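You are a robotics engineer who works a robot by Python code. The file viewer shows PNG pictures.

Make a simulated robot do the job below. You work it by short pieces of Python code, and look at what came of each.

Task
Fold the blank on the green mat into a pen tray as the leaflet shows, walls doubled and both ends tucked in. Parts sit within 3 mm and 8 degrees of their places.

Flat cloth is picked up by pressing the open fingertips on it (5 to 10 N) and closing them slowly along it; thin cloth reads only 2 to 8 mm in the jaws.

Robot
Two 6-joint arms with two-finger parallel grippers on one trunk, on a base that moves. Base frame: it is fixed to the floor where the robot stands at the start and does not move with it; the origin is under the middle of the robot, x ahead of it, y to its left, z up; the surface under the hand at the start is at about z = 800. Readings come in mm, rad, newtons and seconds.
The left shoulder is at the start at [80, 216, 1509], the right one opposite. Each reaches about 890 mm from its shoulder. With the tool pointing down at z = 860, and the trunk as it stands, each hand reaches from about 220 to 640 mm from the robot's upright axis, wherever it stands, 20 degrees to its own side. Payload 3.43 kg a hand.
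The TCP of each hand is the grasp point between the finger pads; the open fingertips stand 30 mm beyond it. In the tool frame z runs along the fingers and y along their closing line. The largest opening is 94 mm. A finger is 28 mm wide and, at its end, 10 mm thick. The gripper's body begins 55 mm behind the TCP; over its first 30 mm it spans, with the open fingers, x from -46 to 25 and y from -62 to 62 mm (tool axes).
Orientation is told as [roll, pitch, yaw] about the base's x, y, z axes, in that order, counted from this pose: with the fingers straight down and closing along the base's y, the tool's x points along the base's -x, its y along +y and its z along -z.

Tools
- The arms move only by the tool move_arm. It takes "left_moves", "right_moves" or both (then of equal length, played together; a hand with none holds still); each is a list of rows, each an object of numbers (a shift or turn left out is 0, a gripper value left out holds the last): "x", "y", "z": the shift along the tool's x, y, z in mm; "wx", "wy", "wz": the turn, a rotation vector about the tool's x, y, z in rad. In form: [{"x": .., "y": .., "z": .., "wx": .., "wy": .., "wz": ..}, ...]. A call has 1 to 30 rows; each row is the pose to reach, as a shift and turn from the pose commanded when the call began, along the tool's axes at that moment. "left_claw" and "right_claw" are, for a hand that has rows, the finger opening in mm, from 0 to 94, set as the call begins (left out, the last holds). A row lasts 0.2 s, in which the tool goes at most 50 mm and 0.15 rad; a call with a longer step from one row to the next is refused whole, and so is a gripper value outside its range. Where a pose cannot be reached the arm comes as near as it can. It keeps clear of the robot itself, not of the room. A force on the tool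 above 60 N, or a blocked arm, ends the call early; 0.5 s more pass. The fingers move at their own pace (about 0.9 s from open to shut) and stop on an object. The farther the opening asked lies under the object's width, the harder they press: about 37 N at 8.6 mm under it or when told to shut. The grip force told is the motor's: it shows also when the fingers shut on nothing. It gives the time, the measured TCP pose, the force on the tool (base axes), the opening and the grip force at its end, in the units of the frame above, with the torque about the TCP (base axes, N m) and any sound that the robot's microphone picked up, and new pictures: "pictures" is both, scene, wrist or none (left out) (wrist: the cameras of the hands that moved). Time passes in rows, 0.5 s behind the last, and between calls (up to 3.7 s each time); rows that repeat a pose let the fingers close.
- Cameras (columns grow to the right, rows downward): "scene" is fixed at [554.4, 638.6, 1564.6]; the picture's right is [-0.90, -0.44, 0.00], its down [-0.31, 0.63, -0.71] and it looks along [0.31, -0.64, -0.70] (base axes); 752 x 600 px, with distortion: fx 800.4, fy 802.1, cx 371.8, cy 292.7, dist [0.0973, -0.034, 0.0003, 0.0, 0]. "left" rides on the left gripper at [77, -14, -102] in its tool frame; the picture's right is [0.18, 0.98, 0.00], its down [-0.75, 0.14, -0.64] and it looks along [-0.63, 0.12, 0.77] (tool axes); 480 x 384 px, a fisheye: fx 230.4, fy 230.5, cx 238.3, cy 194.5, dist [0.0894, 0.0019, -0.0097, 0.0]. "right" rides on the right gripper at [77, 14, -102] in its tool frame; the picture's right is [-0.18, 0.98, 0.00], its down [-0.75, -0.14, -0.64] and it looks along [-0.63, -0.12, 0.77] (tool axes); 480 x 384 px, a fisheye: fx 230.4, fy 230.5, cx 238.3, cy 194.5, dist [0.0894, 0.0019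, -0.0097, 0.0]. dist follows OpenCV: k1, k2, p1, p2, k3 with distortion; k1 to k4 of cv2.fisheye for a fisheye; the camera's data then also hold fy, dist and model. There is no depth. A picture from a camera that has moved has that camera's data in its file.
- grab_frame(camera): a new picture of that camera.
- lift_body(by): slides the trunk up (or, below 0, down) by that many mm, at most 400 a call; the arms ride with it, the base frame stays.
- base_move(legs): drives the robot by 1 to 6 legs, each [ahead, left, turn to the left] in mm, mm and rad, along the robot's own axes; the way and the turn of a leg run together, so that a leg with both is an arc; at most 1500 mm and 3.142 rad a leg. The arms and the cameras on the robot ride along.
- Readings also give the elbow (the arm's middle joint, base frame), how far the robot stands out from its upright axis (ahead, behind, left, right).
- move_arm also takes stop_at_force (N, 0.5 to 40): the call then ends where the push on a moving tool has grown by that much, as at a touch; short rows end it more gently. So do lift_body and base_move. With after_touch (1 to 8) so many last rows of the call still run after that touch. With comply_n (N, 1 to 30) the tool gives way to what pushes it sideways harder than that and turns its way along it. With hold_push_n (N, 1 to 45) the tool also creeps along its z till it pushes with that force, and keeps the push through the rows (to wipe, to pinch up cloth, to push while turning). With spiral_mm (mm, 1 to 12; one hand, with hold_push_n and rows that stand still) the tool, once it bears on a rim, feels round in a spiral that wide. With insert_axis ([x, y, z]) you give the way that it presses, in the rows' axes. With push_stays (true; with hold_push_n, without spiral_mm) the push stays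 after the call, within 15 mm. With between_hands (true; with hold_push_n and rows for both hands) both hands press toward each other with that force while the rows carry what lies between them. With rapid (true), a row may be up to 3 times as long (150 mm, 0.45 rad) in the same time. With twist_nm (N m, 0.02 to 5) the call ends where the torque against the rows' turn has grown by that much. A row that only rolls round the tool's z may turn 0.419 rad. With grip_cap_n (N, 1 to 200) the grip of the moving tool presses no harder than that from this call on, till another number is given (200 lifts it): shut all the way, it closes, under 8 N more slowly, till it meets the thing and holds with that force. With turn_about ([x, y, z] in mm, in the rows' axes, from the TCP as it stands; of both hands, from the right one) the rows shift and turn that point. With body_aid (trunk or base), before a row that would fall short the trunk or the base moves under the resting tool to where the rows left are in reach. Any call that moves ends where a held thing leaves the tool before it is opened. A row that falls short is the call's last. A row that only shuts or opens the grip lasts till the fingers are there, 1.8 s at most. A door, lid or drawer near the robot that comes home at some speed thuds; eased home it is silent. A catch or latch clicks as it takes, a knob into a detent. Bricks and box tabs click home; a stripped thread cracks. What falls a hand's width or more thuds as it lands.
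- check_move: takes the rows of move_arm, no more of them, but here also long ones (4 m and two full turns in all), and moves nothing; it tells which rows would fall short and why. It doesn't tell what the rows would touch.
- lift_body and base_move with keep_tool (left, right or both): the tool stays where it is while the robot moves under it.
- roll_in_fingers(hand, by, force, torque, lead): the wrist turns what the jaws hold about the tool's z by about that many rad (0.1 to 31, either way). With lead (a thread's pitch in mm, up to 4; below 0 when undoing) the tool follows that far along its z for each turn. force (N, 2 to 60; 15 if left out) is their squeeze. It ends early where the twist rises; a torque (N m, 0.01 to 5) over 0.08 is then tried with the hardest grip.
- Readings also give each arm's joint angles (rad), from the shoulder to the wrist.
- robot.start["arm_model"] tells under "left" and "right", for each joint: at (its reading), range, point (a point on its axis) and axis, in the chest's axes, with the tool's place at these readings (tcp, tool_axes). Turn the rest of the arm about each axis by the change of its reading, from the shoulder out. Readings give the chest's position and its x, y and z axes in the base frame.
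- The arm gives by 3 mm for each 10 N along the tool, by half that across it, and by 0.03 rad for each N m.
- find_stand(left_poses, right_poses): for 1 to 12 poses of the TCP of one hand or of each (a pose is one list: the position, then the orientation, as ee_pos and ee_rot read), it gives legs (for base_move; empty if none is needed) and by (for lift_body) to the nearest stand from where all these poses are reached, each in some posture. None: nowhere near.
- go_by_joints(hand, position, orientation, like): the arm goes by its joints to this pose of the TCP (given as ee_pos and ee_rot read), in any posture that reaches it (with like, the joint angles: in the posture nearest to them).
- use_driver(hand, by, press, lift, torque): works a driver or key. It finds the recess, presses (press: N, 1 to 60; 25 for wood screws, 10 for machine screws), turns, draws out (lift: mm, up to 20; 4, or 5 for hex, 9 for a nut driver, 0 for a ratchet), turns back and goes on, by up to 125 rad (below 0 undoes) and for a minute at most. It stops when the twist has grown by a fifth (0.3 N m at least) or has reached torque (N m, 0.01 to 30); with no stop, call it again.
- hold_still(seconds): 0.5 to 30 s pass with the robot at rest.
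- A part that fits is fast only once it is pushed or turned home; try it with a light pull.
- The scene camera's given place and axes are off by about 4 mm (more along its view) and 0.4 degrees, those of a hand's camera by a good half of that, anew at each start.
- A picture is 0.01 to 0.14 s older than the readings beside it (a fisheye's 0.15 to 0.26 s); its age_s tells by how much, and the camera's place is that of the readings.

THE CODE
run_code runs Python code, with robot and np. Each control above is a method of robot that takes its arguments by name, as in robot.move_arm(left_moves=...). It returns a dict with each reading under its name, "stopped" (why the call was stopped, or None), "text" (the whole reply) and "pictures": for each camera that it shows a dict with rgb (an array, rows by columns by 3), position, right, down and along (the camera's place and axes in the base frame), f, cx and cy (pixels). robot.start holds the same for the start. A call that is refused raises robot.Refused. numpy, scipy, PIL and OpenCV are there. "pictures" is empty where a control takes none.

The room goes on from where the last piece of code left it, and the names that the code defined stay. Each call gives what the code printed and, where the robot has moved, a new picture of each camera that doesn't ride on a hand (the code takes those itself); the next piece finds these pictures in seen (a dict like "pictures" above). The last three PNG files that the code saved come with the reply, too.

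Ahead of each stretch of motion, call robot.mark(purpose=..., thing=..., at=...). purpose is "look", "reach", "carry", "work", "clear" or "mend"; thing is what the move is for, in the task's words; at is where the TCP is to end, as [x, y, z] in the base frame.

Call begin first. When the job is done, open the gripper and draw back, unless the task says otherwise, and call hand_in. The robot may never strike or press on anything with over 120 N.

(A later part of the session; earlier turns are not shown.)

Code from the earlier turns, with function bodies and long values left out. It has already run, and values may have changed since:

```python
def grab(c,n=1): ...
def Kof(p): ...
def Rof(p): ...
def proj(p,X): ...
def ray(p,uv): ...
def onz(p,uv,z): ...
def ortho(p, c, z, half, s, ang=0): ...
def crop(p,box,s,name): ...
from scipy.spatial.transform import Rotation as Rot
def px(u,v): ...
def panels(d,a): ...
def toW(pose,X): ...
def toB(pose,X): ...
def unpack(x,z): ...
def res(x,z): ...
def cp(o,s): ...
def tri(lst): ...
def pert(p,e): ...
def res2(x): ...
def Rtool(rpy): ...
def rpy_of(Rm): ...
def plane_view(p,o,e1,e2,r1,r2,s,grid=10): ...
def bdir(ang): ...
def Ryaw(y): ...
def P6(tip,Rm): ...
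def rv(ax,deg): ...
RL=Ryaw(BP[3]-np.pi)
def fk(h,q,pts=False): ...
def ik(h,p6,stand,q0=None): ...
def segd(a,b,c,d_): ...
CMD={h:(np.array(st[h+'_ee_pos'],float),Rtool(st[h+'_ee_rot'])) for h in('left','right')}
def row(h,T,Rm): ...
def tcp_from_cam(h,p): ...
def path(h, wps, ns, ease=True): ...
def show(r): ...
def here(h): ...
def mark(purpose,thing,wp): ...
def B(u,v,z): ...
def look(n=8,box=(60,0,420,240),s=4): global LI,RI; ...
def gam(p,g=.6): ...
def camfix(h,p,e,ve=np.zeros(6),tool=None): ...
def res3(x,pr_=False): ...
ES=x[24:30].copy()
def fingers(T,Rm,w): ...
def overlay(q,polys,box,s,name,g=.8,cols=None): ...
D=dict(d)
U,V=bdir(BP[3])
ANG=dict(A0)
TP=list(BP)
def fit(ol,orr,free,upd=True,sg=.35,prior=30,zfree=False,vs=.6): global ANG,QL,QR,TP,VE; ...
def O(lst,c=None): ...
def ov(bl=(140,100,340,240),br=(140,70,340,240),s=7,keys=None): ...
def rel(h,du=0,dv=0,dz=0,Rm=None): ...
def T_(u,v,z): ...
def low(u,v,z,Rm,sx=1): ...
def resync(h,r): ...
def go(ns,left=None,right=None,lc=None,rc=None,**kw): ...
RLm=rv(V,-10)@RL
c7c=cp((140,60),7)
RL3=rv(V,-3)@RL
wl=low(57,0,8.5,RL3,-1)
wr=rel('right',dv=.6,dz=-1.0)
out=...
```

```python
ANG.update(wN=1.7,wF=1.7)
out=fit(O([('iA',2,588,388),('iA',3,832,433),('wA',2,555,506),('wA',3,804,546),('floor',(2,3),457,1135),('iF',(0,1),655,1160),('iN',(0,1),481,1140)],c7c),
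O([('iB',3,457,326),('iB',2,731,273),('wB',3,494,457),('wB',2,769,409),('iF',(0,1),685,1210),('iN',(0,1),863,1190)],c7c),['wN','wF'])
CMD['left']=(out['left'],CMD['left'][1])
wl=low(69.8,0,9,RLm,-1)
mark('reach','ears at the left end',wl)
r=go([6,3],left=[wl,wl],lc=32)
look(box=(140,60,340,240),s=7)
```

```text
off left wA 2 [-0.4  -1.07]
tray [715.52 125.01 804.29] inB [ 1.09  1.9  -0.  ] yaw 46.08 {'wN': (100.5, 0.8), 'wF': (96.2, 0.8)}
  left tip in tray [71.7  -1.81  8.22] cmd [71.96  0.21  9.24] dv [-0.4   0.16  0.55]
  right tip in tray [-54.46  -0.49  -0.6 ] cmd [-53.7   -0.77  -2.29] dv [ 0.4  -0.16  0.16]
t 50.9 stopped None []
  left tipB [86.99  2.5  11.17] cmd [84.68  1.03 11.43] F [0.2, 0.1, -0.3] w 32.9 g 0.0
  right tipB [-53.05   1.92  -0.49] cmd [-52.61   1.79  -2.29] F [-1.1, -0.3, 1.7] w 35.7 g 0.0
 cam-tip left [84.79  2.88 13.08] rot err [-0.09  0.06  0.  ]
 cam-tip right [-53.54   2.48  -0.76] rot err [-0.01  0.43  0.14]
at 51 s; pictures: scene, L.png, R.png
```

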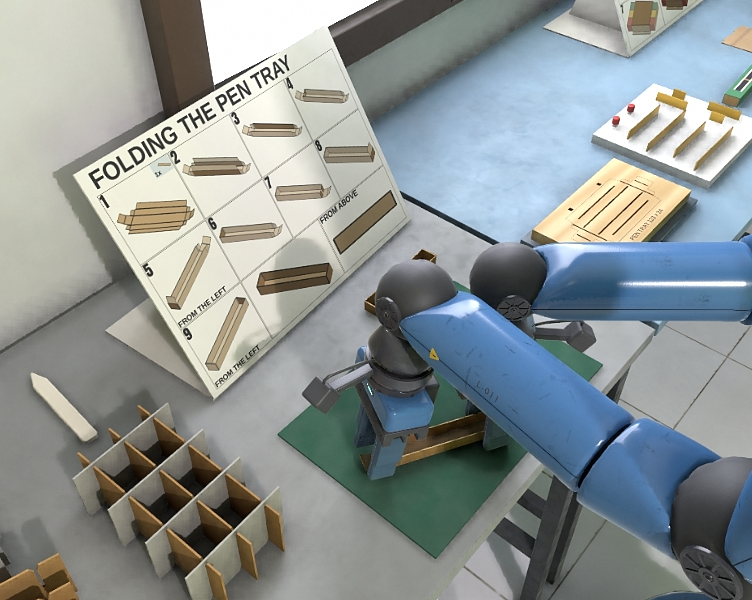

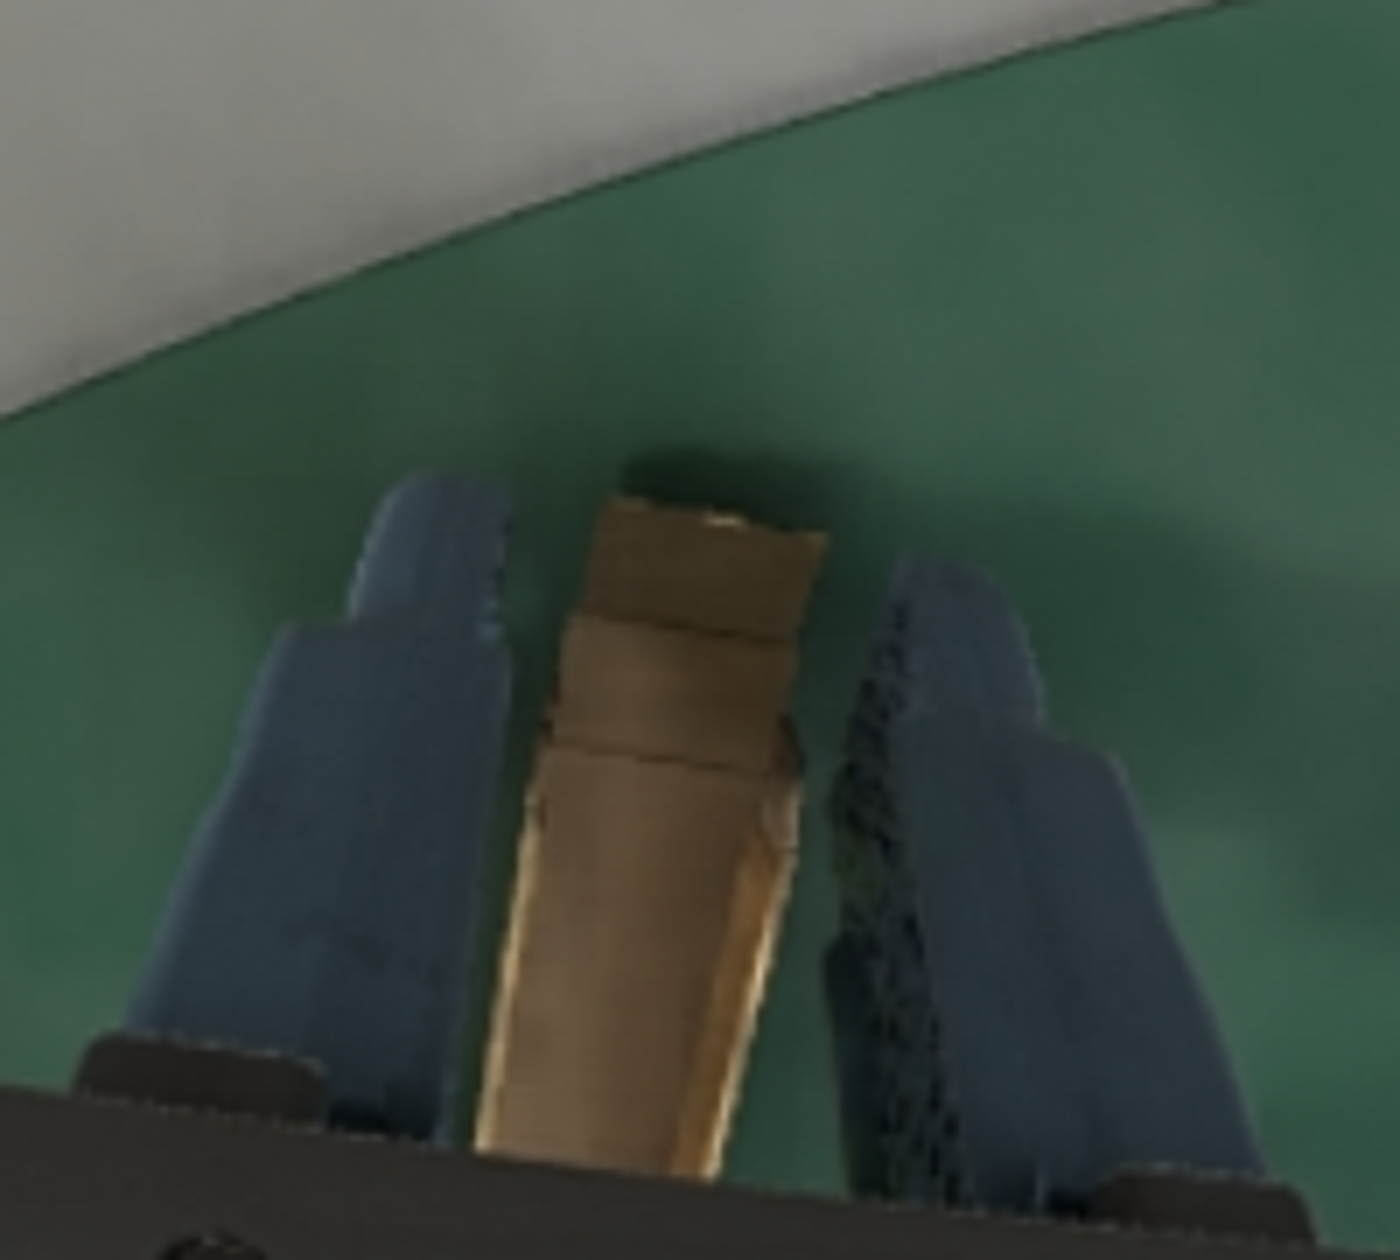

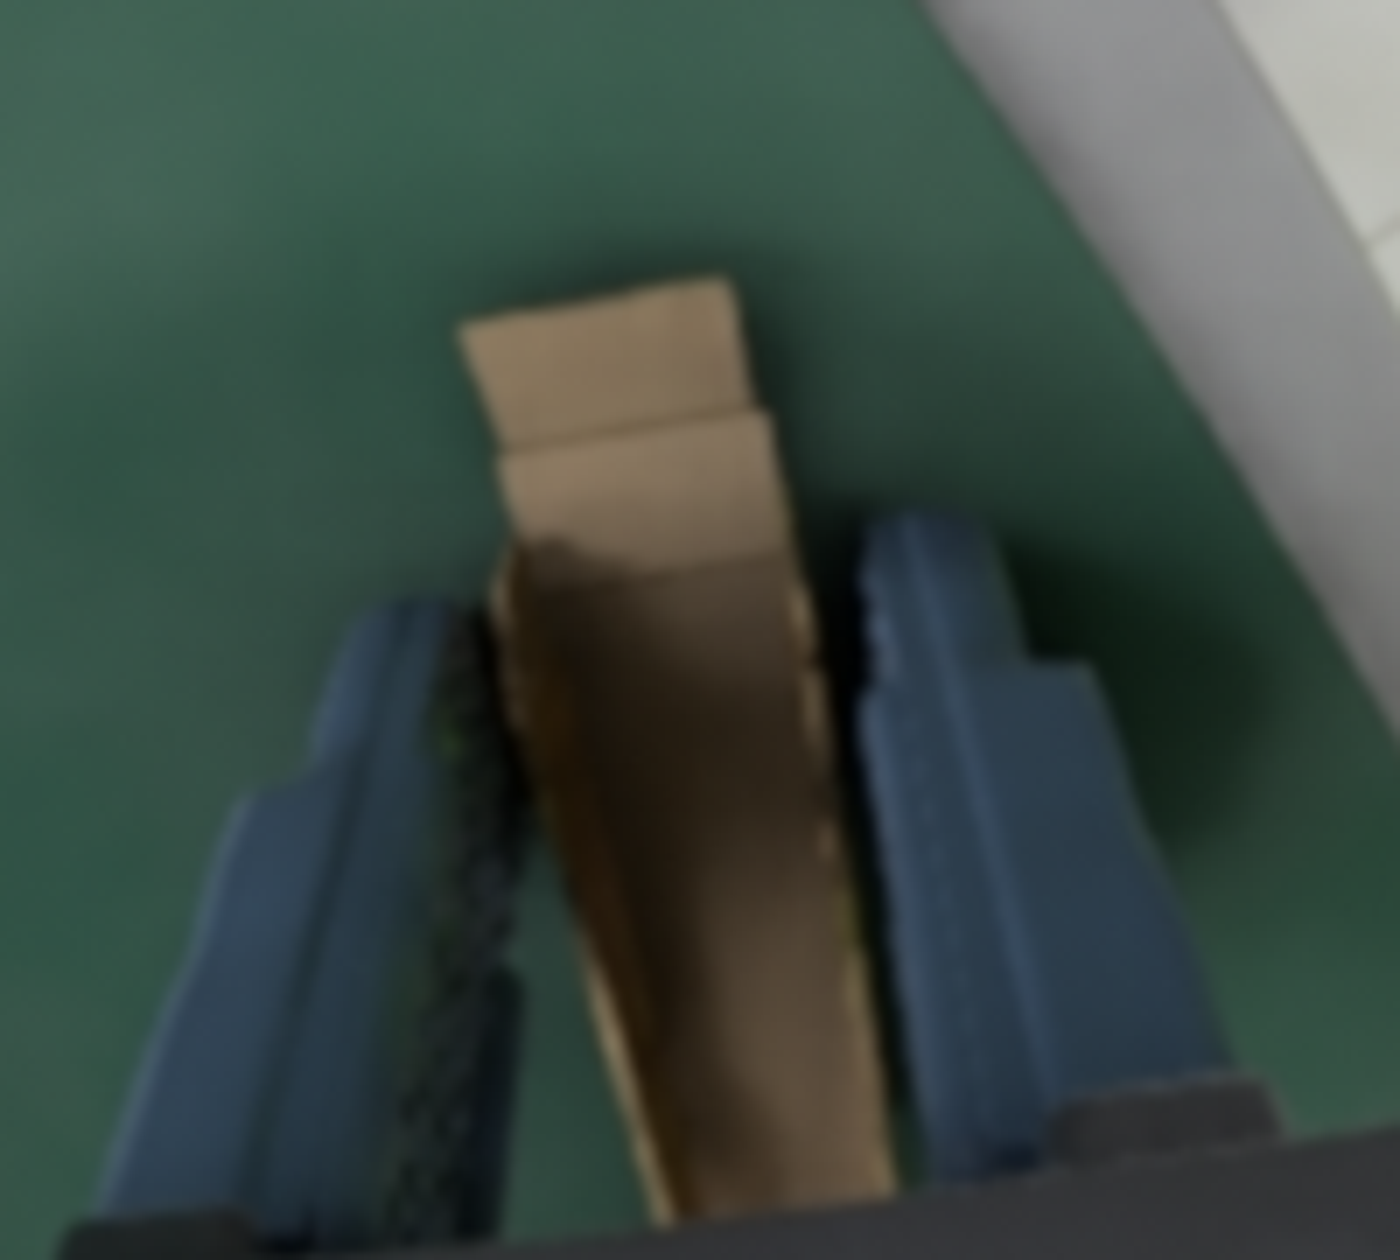

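```python
ANG.update(wN=1.57,wF=1.55)
out=fit(O([('iA',2,610,491),('iA',3,832,533),('wA',2,571,609),('wA',3,800,644),('floor',3,547,741),('floor',0,770,773),('iF',(0,1),712,1165),('iN',(0,1),484,1140),('wF',3,793,852)],c7c),
O([('iB',3,457,326),('iB',2,731,273),('wB',3,494,457),('wB',2,769,409),('iF',(0,1),658,1210),('iN',(0,1),888,1185)],c7c),['wN','wF'])
wr=rel('right',dv=.2,dz=1.4)
mark('work','tray',wr)
r=go([1,8],right=[wr,wr],rc=24,grip_cap_n=1)
look(box=(140,60,340,240),s=7)
```

```text
off left iA 2 [-1.15  1.35]
   off left iA 3 [0.2  1.38]
   off left wA 3 [1.02 0.46]
   off left wF 3 [ 0.21 -1.71]
tray [715.31 125.51 804.29] inB [ 1.32  2.39 -0.  ] yaw 46.01 {'wN': (89.9, 0.8), 'wF': (86.2, 0.7)}
  left tip in tray [83.07  1.41 13.02] cmd [83.37 -0.24 11.43] dv [-0.12 -0.41 -0.07]
  right tip in tray [-54.47  -0.46  -0.63] cmd [-53.91  -1.33  -2.29] dv [0.12 0.41 0.13]
t 52.8 stopped None []
  left tipB [87.2   2.28 10.87] cmd [84.68  1.03 11.43] F [0.4, -0.3, 0.0] w 32.9 g 0.1
  right tipB [-54.6    3.86  -1.29] cmd [-52.61   1.99  -0.89] F [0.7, -0.1, -0.8] w 24.3 g 1.7
 cam-tip left [85.05  2.75 12.69] rot err [-0.09  0.06  0.01]
 cam-tip right [-54.54   4.05   0.66] rot err [-0.07  0.48  0.2 ]
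at 53 s; pictures: scene, L.png, R.png
```

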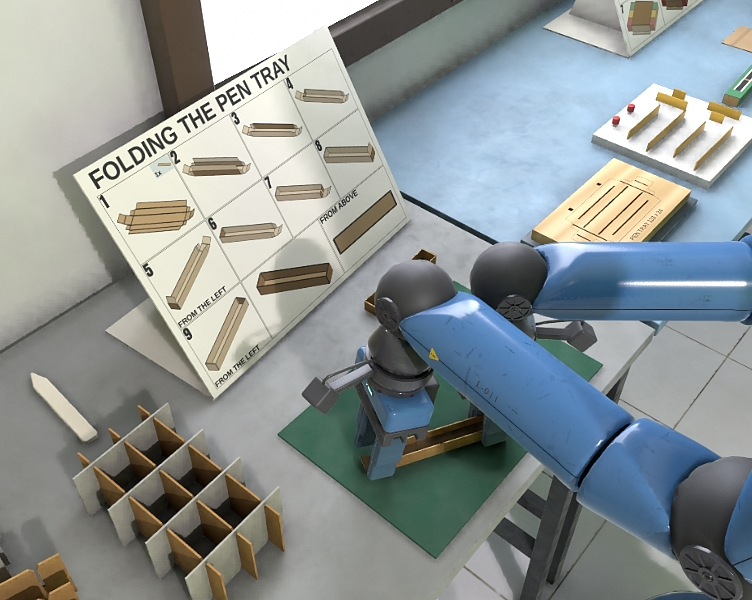

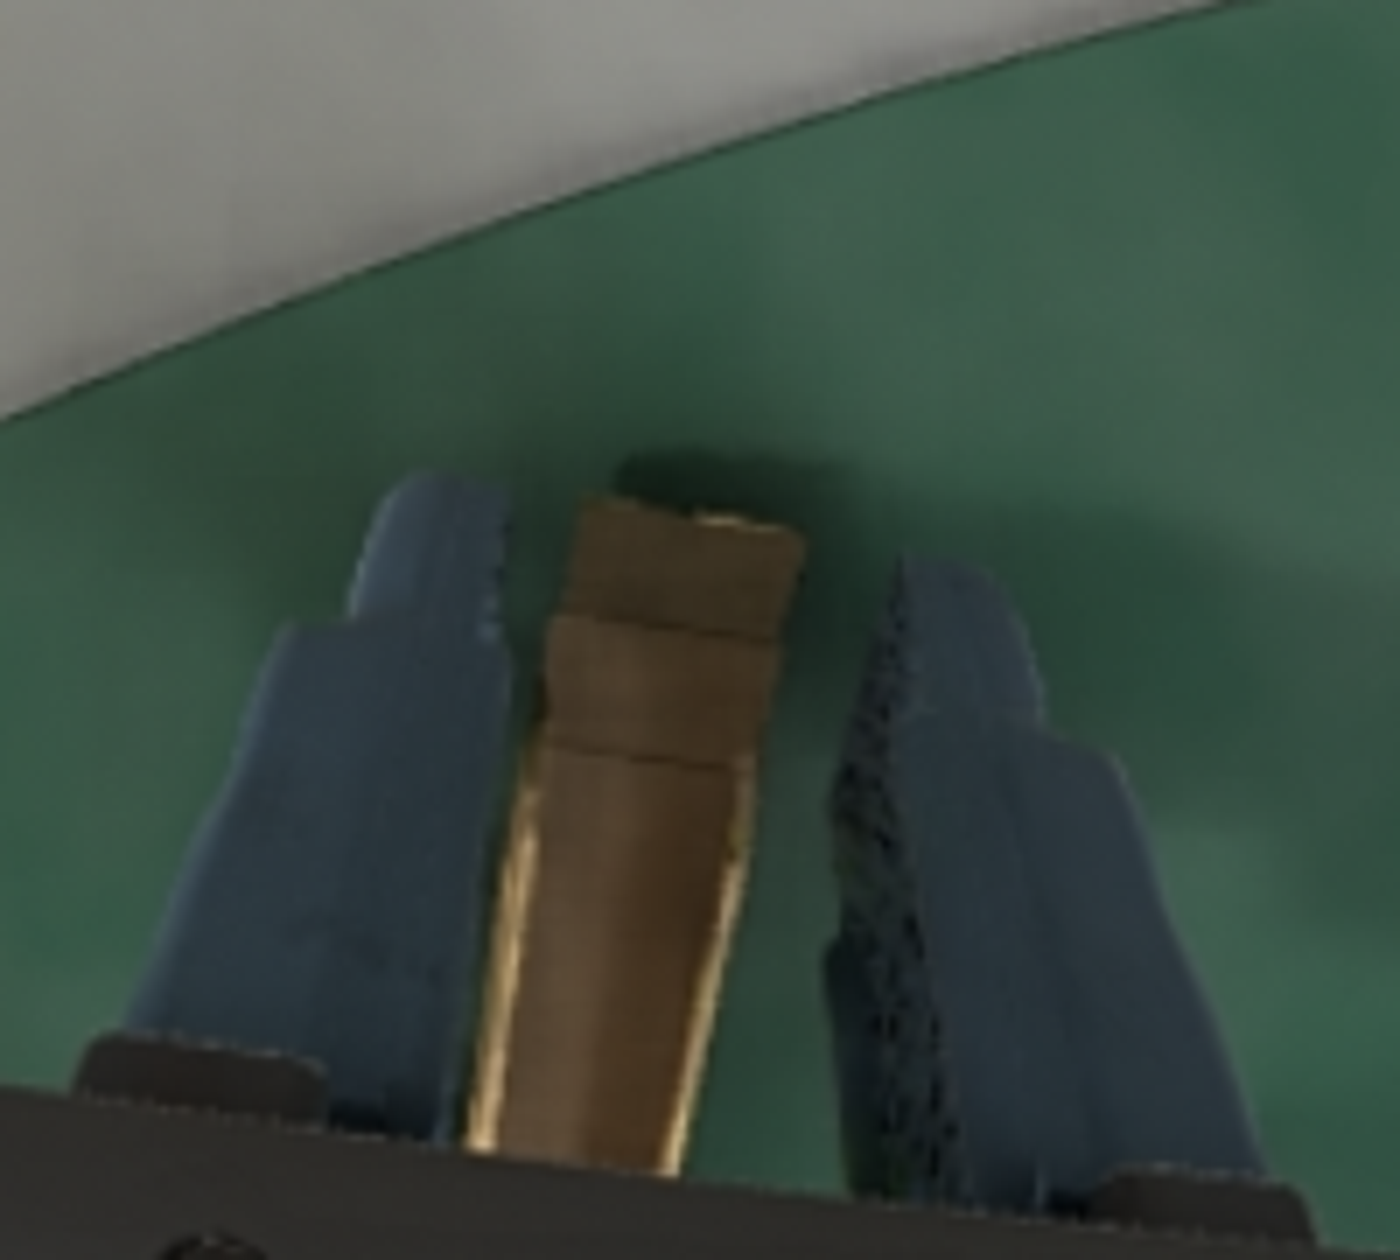

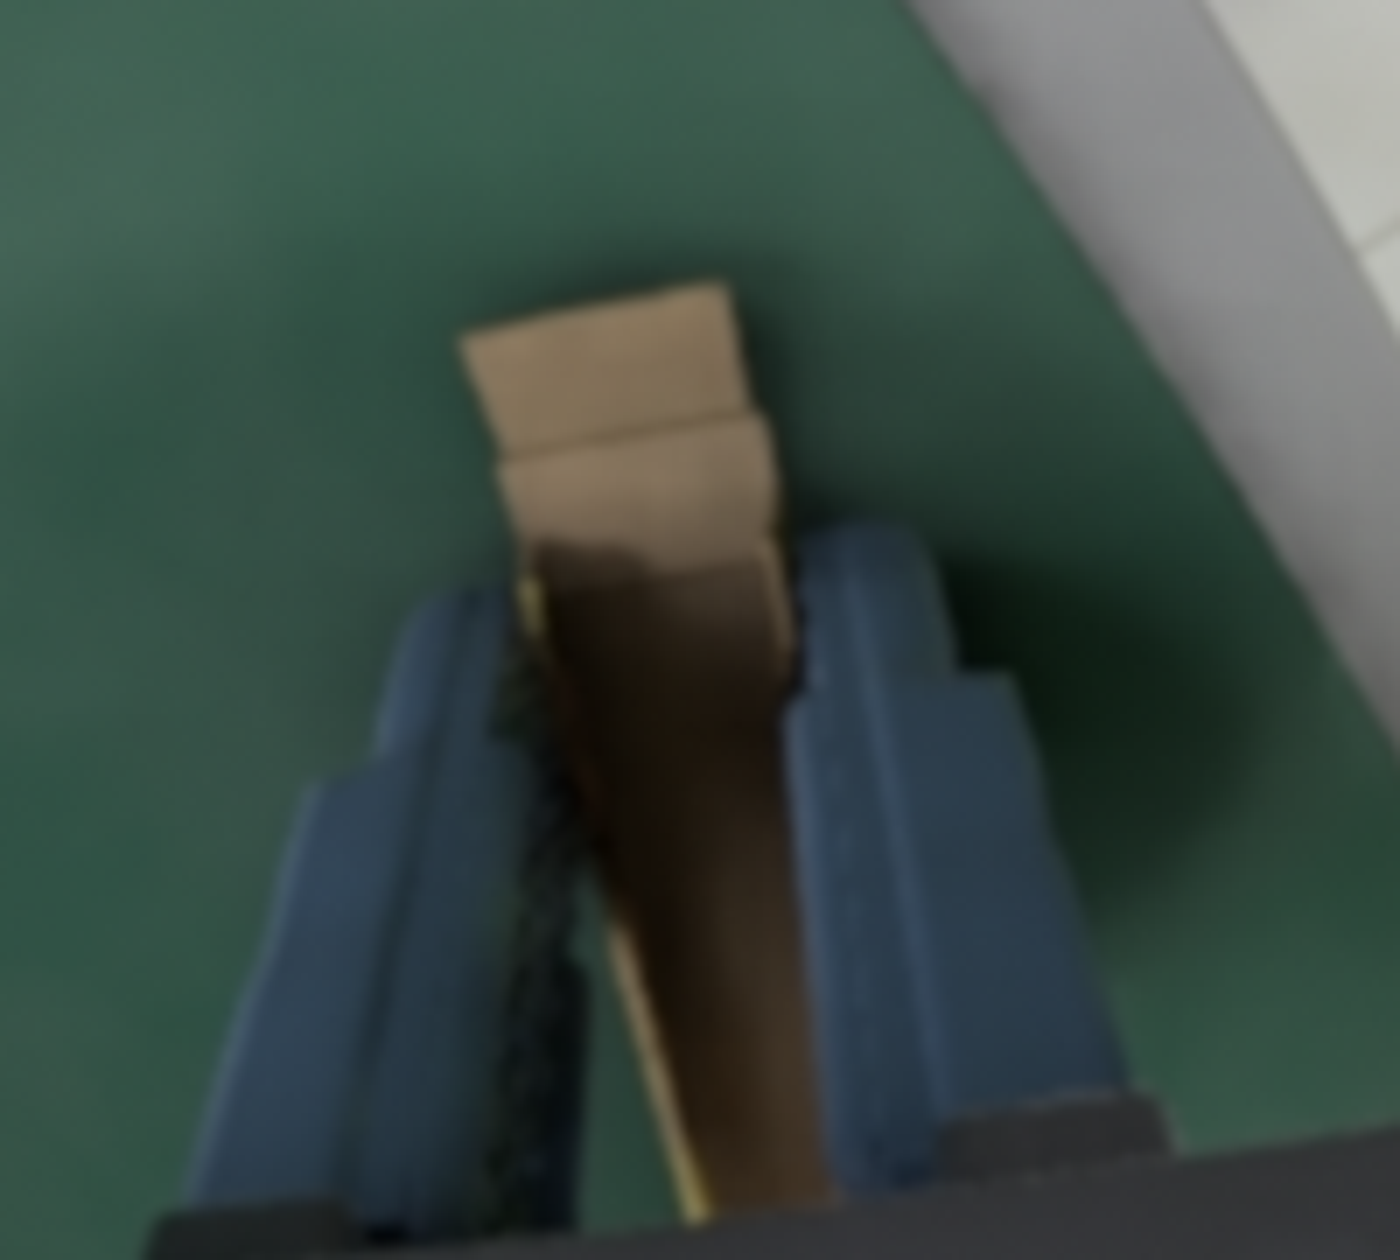

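```python
ANG.update(wN=1.7,wF=1.7)
out=fit(O([('iA',2,585,491),('iA',3,808,530),('wA',2,549,612),('wA',3,781,642),('floor',(0,3),560,744),('floor',(0,3),730,768),('iF',(0,1),675,1160),('iN',(0,1),486,1135),('floor',(2,3),467,1135)],c7c),
O([('iB',3,456,336),('iB',2,728,277),('wB',3,494,460),('wB',2,769,410),('iF',(0,1),692,1210)],c7c),['wN','wF'])
def ovf(h,box,s,name,w,keys=None):
    p,q,vv=(LI,QL,VE[0]) if h=='left' else (RI,QR,VE[1]); T,Rm=tcp_from_cam(h,p); Rm=Rot.from_rotvec(vv[3:]).as_matrix()@Rm
    pn=[toW(TP,v) for k,v in panels(D,ANG).items() if keys is None or k in keys]; f=fingers(T+vv[:3],Rm,w)
    overlay(q,pn+f,box,s,name,.6,[(255,0,0)]*len(pn)+[(255,255,0)]*len(f))
    print(h,'pad tip corners',toB(TP,f[0][1:3]).round(1).tolist(),toB(TP,f[2][1:3]).round(1).tolist())
ovf('left',(175,110,295,210),12,'L.png',32.9)
```

```text
off left iA 2 [-1.22  0.99]
   off left iA 3 [0.22 1.11]
   off left wA 2 [-0.42 -1.13]
   off right iB 2 [0.26 1.11]
tray [714.13 126.73 804.29] inB [ 1.4   4.09 -0.  ] yaw 46.53 {'wN': (96.7, 1.1), 'wF': (95.5, 0.8)}
  left tip in tray [83.06 -0.77 12.73] cmd [83.29 -2.7  11.43] dv [-0.56 -0.28  0.04]
  right tip in tray [-55.35  -0.5    0.73] cmd [-54.    -2.34  -0.89] dv [0.56 0.28 0.07]
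left pad tip corners [[96.9, -17.2, 15.2], [69.3, -17.3, 10.3]] [[96.8, 15.7, 15.2], [69.2, 15.6, 10.3]]
at 53 s; pictures: L.png
```

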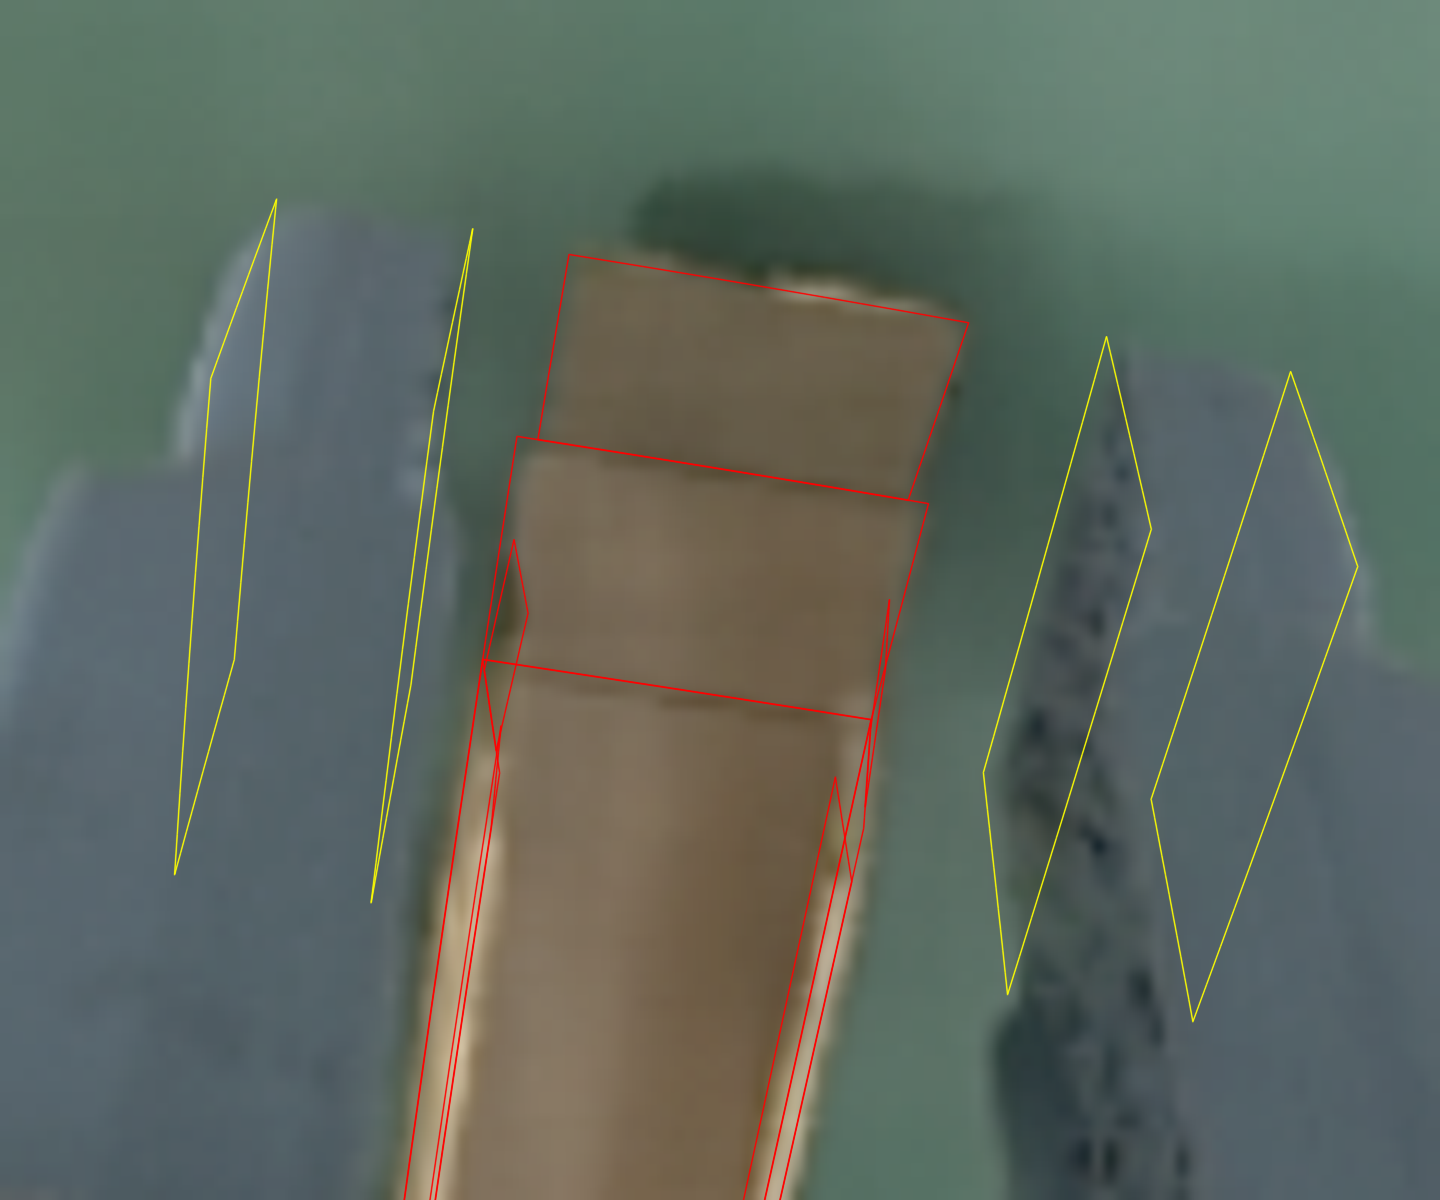

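```python
D.update(L=133.2,He=15.9,Hei=15.2,g=2.9)
CMD['left']=(out['left'],CMD['left'][1])
wl=low(70.7,0,9.8,RLm,-1)
mark('work','ears at the left end',wl)
r=go([1,14],left=[wl,wl],lc=8,grip_cap_n=2)
look(box=(175,110,295,210),s=12); crop(gam(LI,.6),(175,110,295,210),12,'L.png'); crop(gam(RI,.7),(140,60,340,240),5,'R.png')
```

```text
t 55.9 stopped None []
  left tipB [89.12  2.58 12.17] cmd [85.89  3.76 12.23] F [-0.4, -0.1, -0.8] w 8.0 g 0.0
  right tipB [-54.6    3.8   -1.19] cmd [-52.61   1.99  -0.89] F [-0.2, 0.5, 0.9] w 24.2 g 0.5
 cam-tip left [88.69  2.12 12.04] rot err [ 0.02 -0.03  0.02]
 cam-tip right [-54.57   4.01   0.64] rot err [-0.05  0.49  0.19]
at 56 s; pictures: scene, L.png, R.png
```

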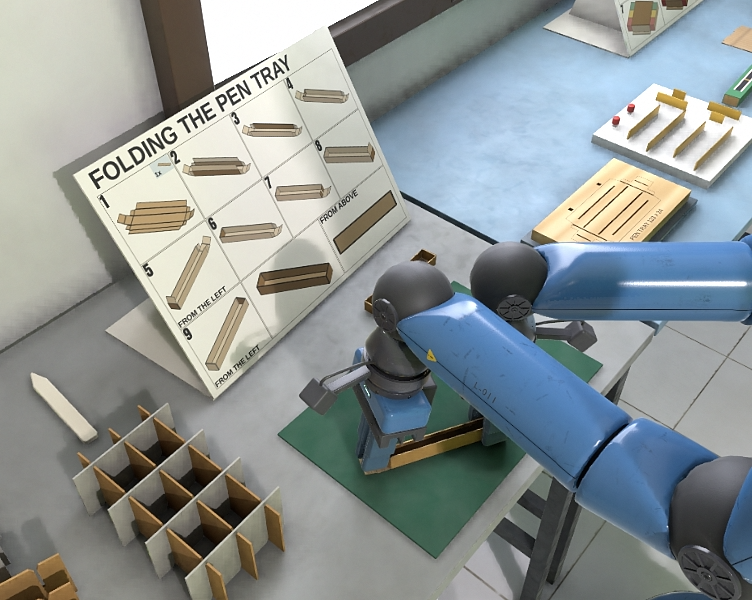

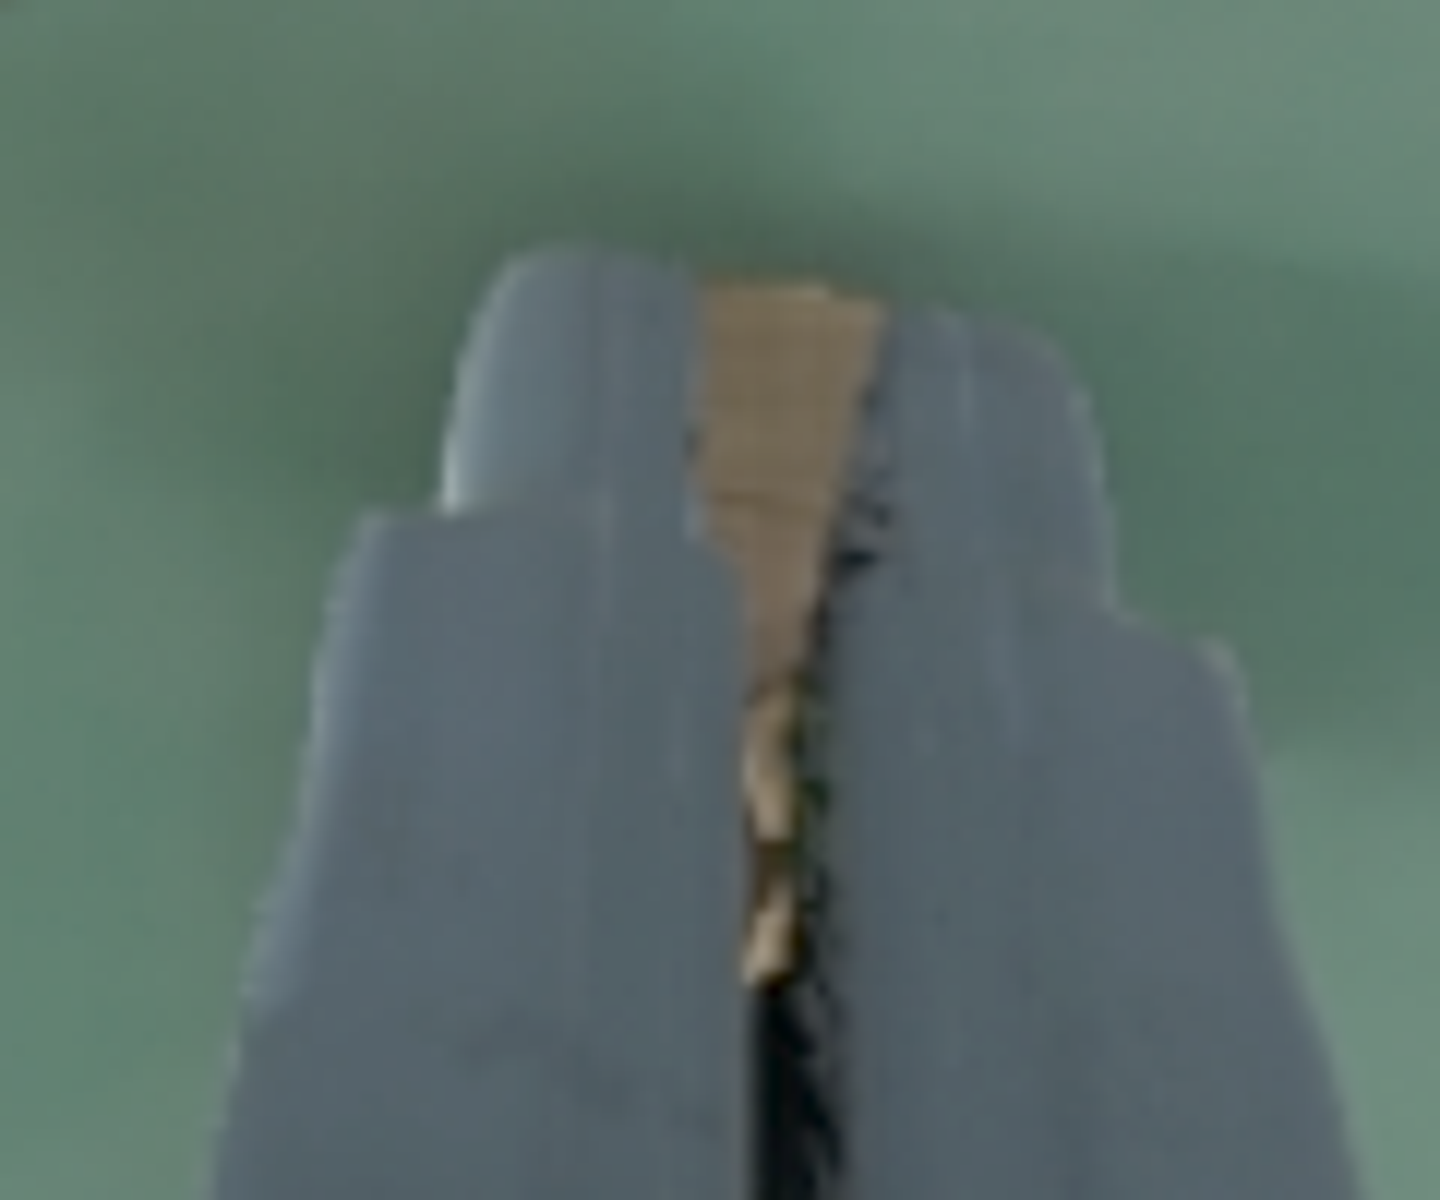

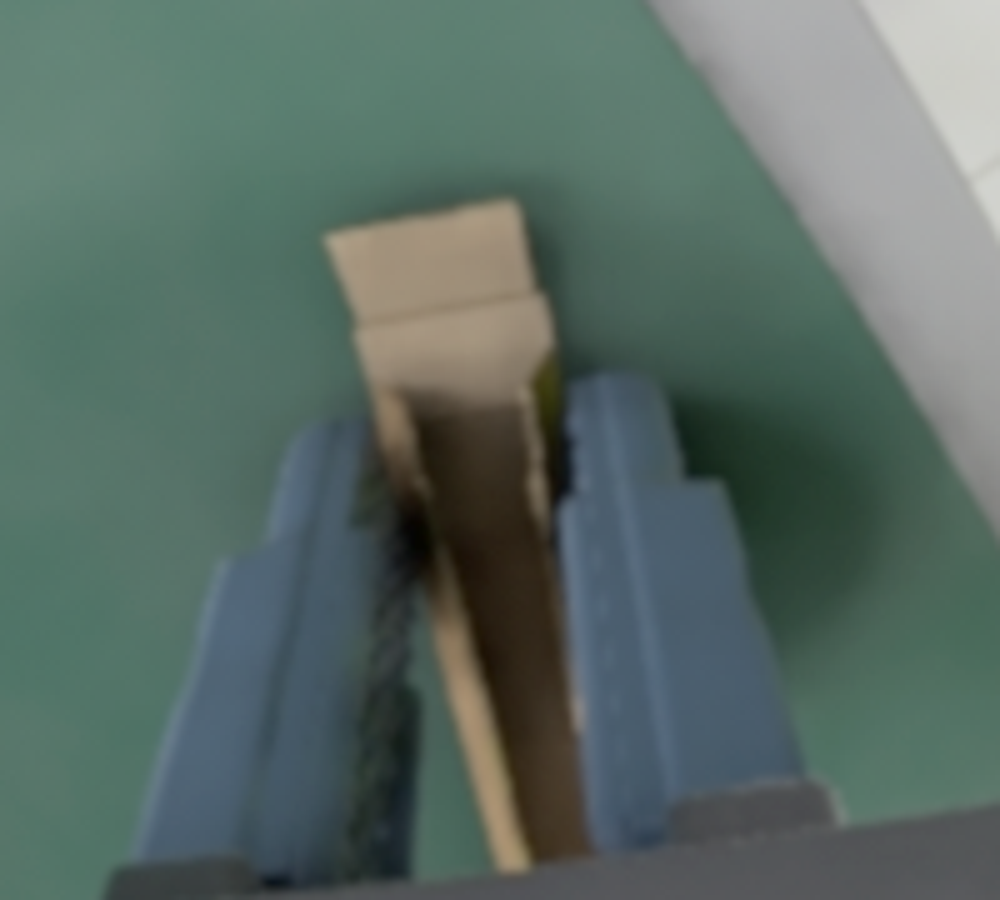

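```python
r=robot.hold_still(seconds=1.5); show(r)
def look3(bl=(175,110,295,210),sl=10,br=(140,60,340,240),sr=5,bs=(345,410,445,490),ss=12):
    global SI
    look(); SI=pert(grab('scene',8),ES)
    crop(gam(LI,.6),bl,sl,'L.png'); crop(gam(RI,.7),br,sr,'R.png'); crop(gam(SI,.7),bs,ss,'S.png')
look3()
```

```text
t 57.4 stopped None []
  left tipB [89.05  2.65 12.17] cmd [85.89  3.76 12.23] F [0.1, -0.1, -0.2] w 8.0 g 0.1
  right tipB [-54.6    3.8   -1.19] cmd [-52.61   1.99  -0.89] F [0.0, 0.8, 1.6] w 24.2 g 1.3
 cam-tip left [88.62  2.19 12.04] rot err [ 0.02 -0.03  0.02]
 cam-tip right [-54.56   4.03   0.65] rot err [-0.06  0.49  0.19]
at 57 s; pictures: scene, L.png, R.png, S.png
```

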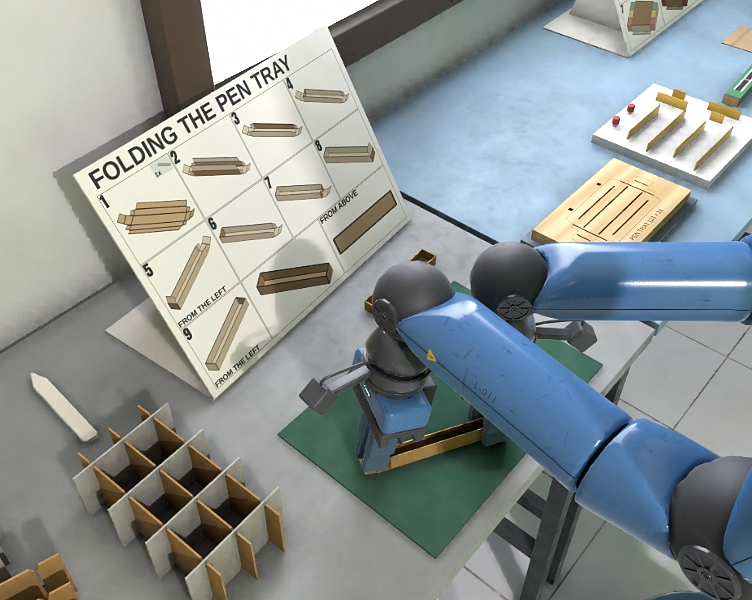

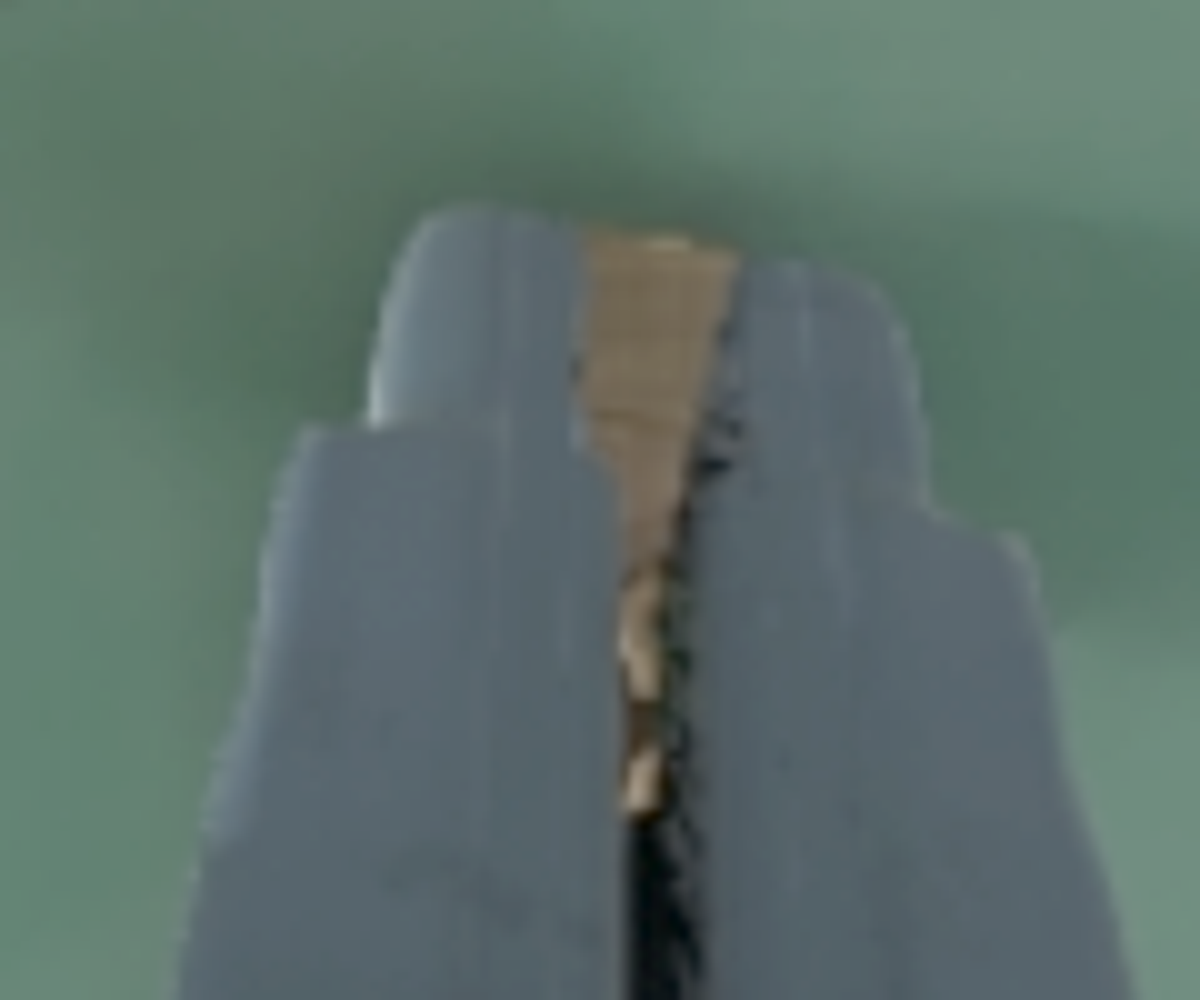

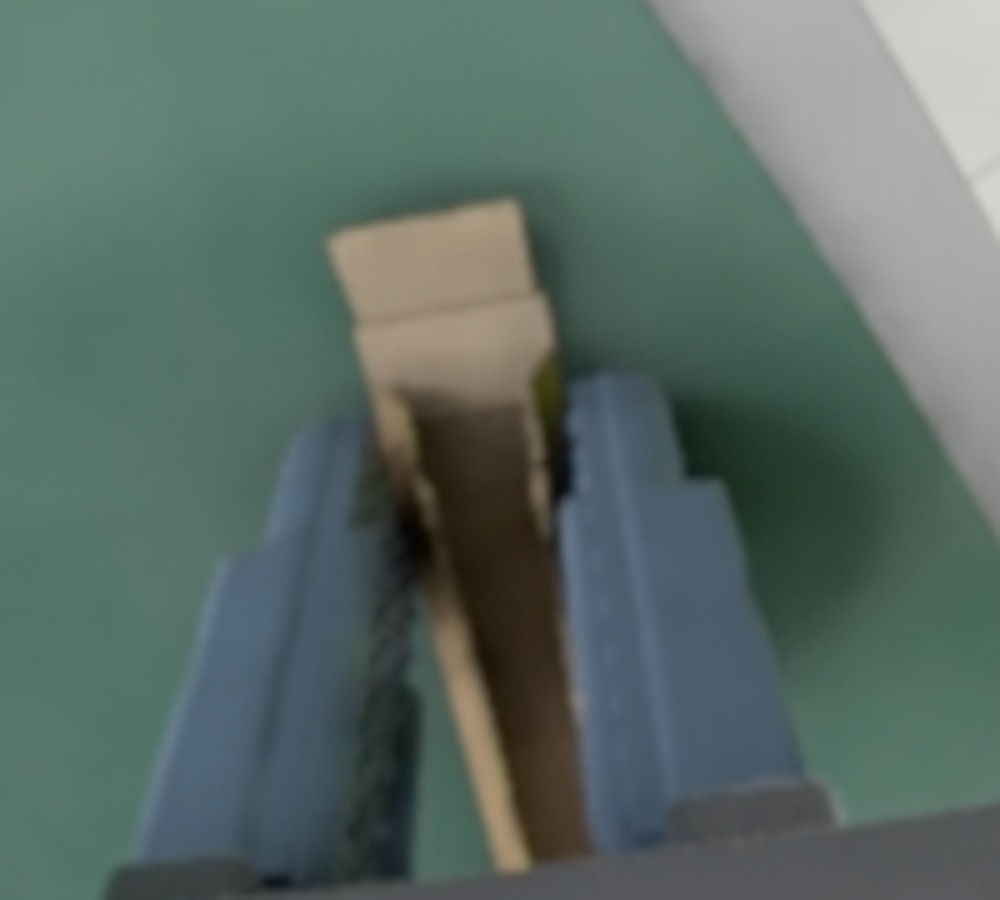

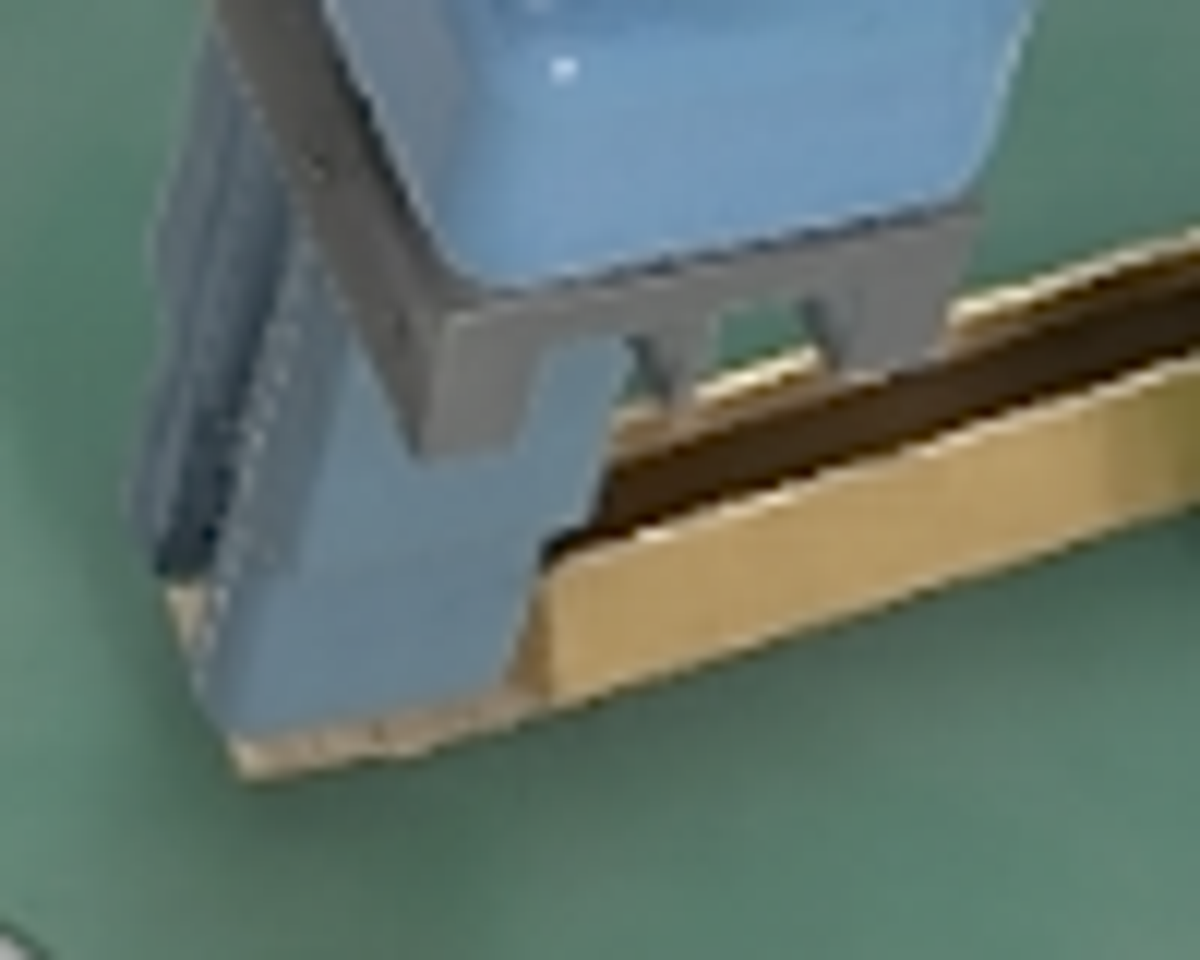

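```python
c10=cp((175,110),10); c5=cp((140,60),5)
ANG.update(wN=1.88,wF=1.88,eNA=.8,eFA=.8)
out=fit(O([('iA',(2,3),600,228),('iA',(2,3),730,249),('wA',(2,3),605,412),('wA',(2,3),675,424)],c10),
O([('iB',3,325,240),('iB',2,520,197),('wB',3,353,329),('wB',2,549,292),('iF',(0,1),522,860),('iN',(0,1),537,470)],c5),['wN','wF'])
CMD['left']=(out['left'],CMD['left'][1]); print(toB(TP,here('left')[0]-14*RLm[:,0]))
wl=low(67.0,0,9.8,RLm,-1)
mark('work','ears at the left end',wl)
r=go([7,3],left=[wl,wl])
look3()
```

```text
off left iA (2, 3) [-1.44]
   off left iA (2, 3) [-1.43]
tray [714.17 128.75 804.29] inB [ 2.9   5.45 -0.  ] yaw 47.19 {'wN': (108.8, 1.3), 'wF': (107.8, 3.2)}
  left tip in tray [83.47 -4.01 12.08] cmd [82.98 -2.28 12.23] dv [-1.41 -1.73  0.03]
  right tip in tray [-55.24  -0.87   0.94] cmd [-55.53  -3.06  -0.89] dv [1.41 1.72 0.29]
[69.7  -3.9   9.65]
t 59.5 stopped None []
  left tipB [87.02  5.98 10.08] cmd [83.68  5.91 12.23] F [2.7, 1.5, 1.5] w 8.1 g 0.5
  right tipB [-55.15   4.03  -1.09] cmd [-52.61   1.99  -0.89] F [-1.7, -1.4, 2.0] w 24.9 g 1.7
 cam-tip left [85.79  6.31 13.1 ] rot err [-0.17  0.17  0.02]
 cam-tip right [-54.84   3.5    0.76] rot err [-0.1   0.55  0.14]
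at 60 s; pictures: scene, L.png, R.png, S.png
```

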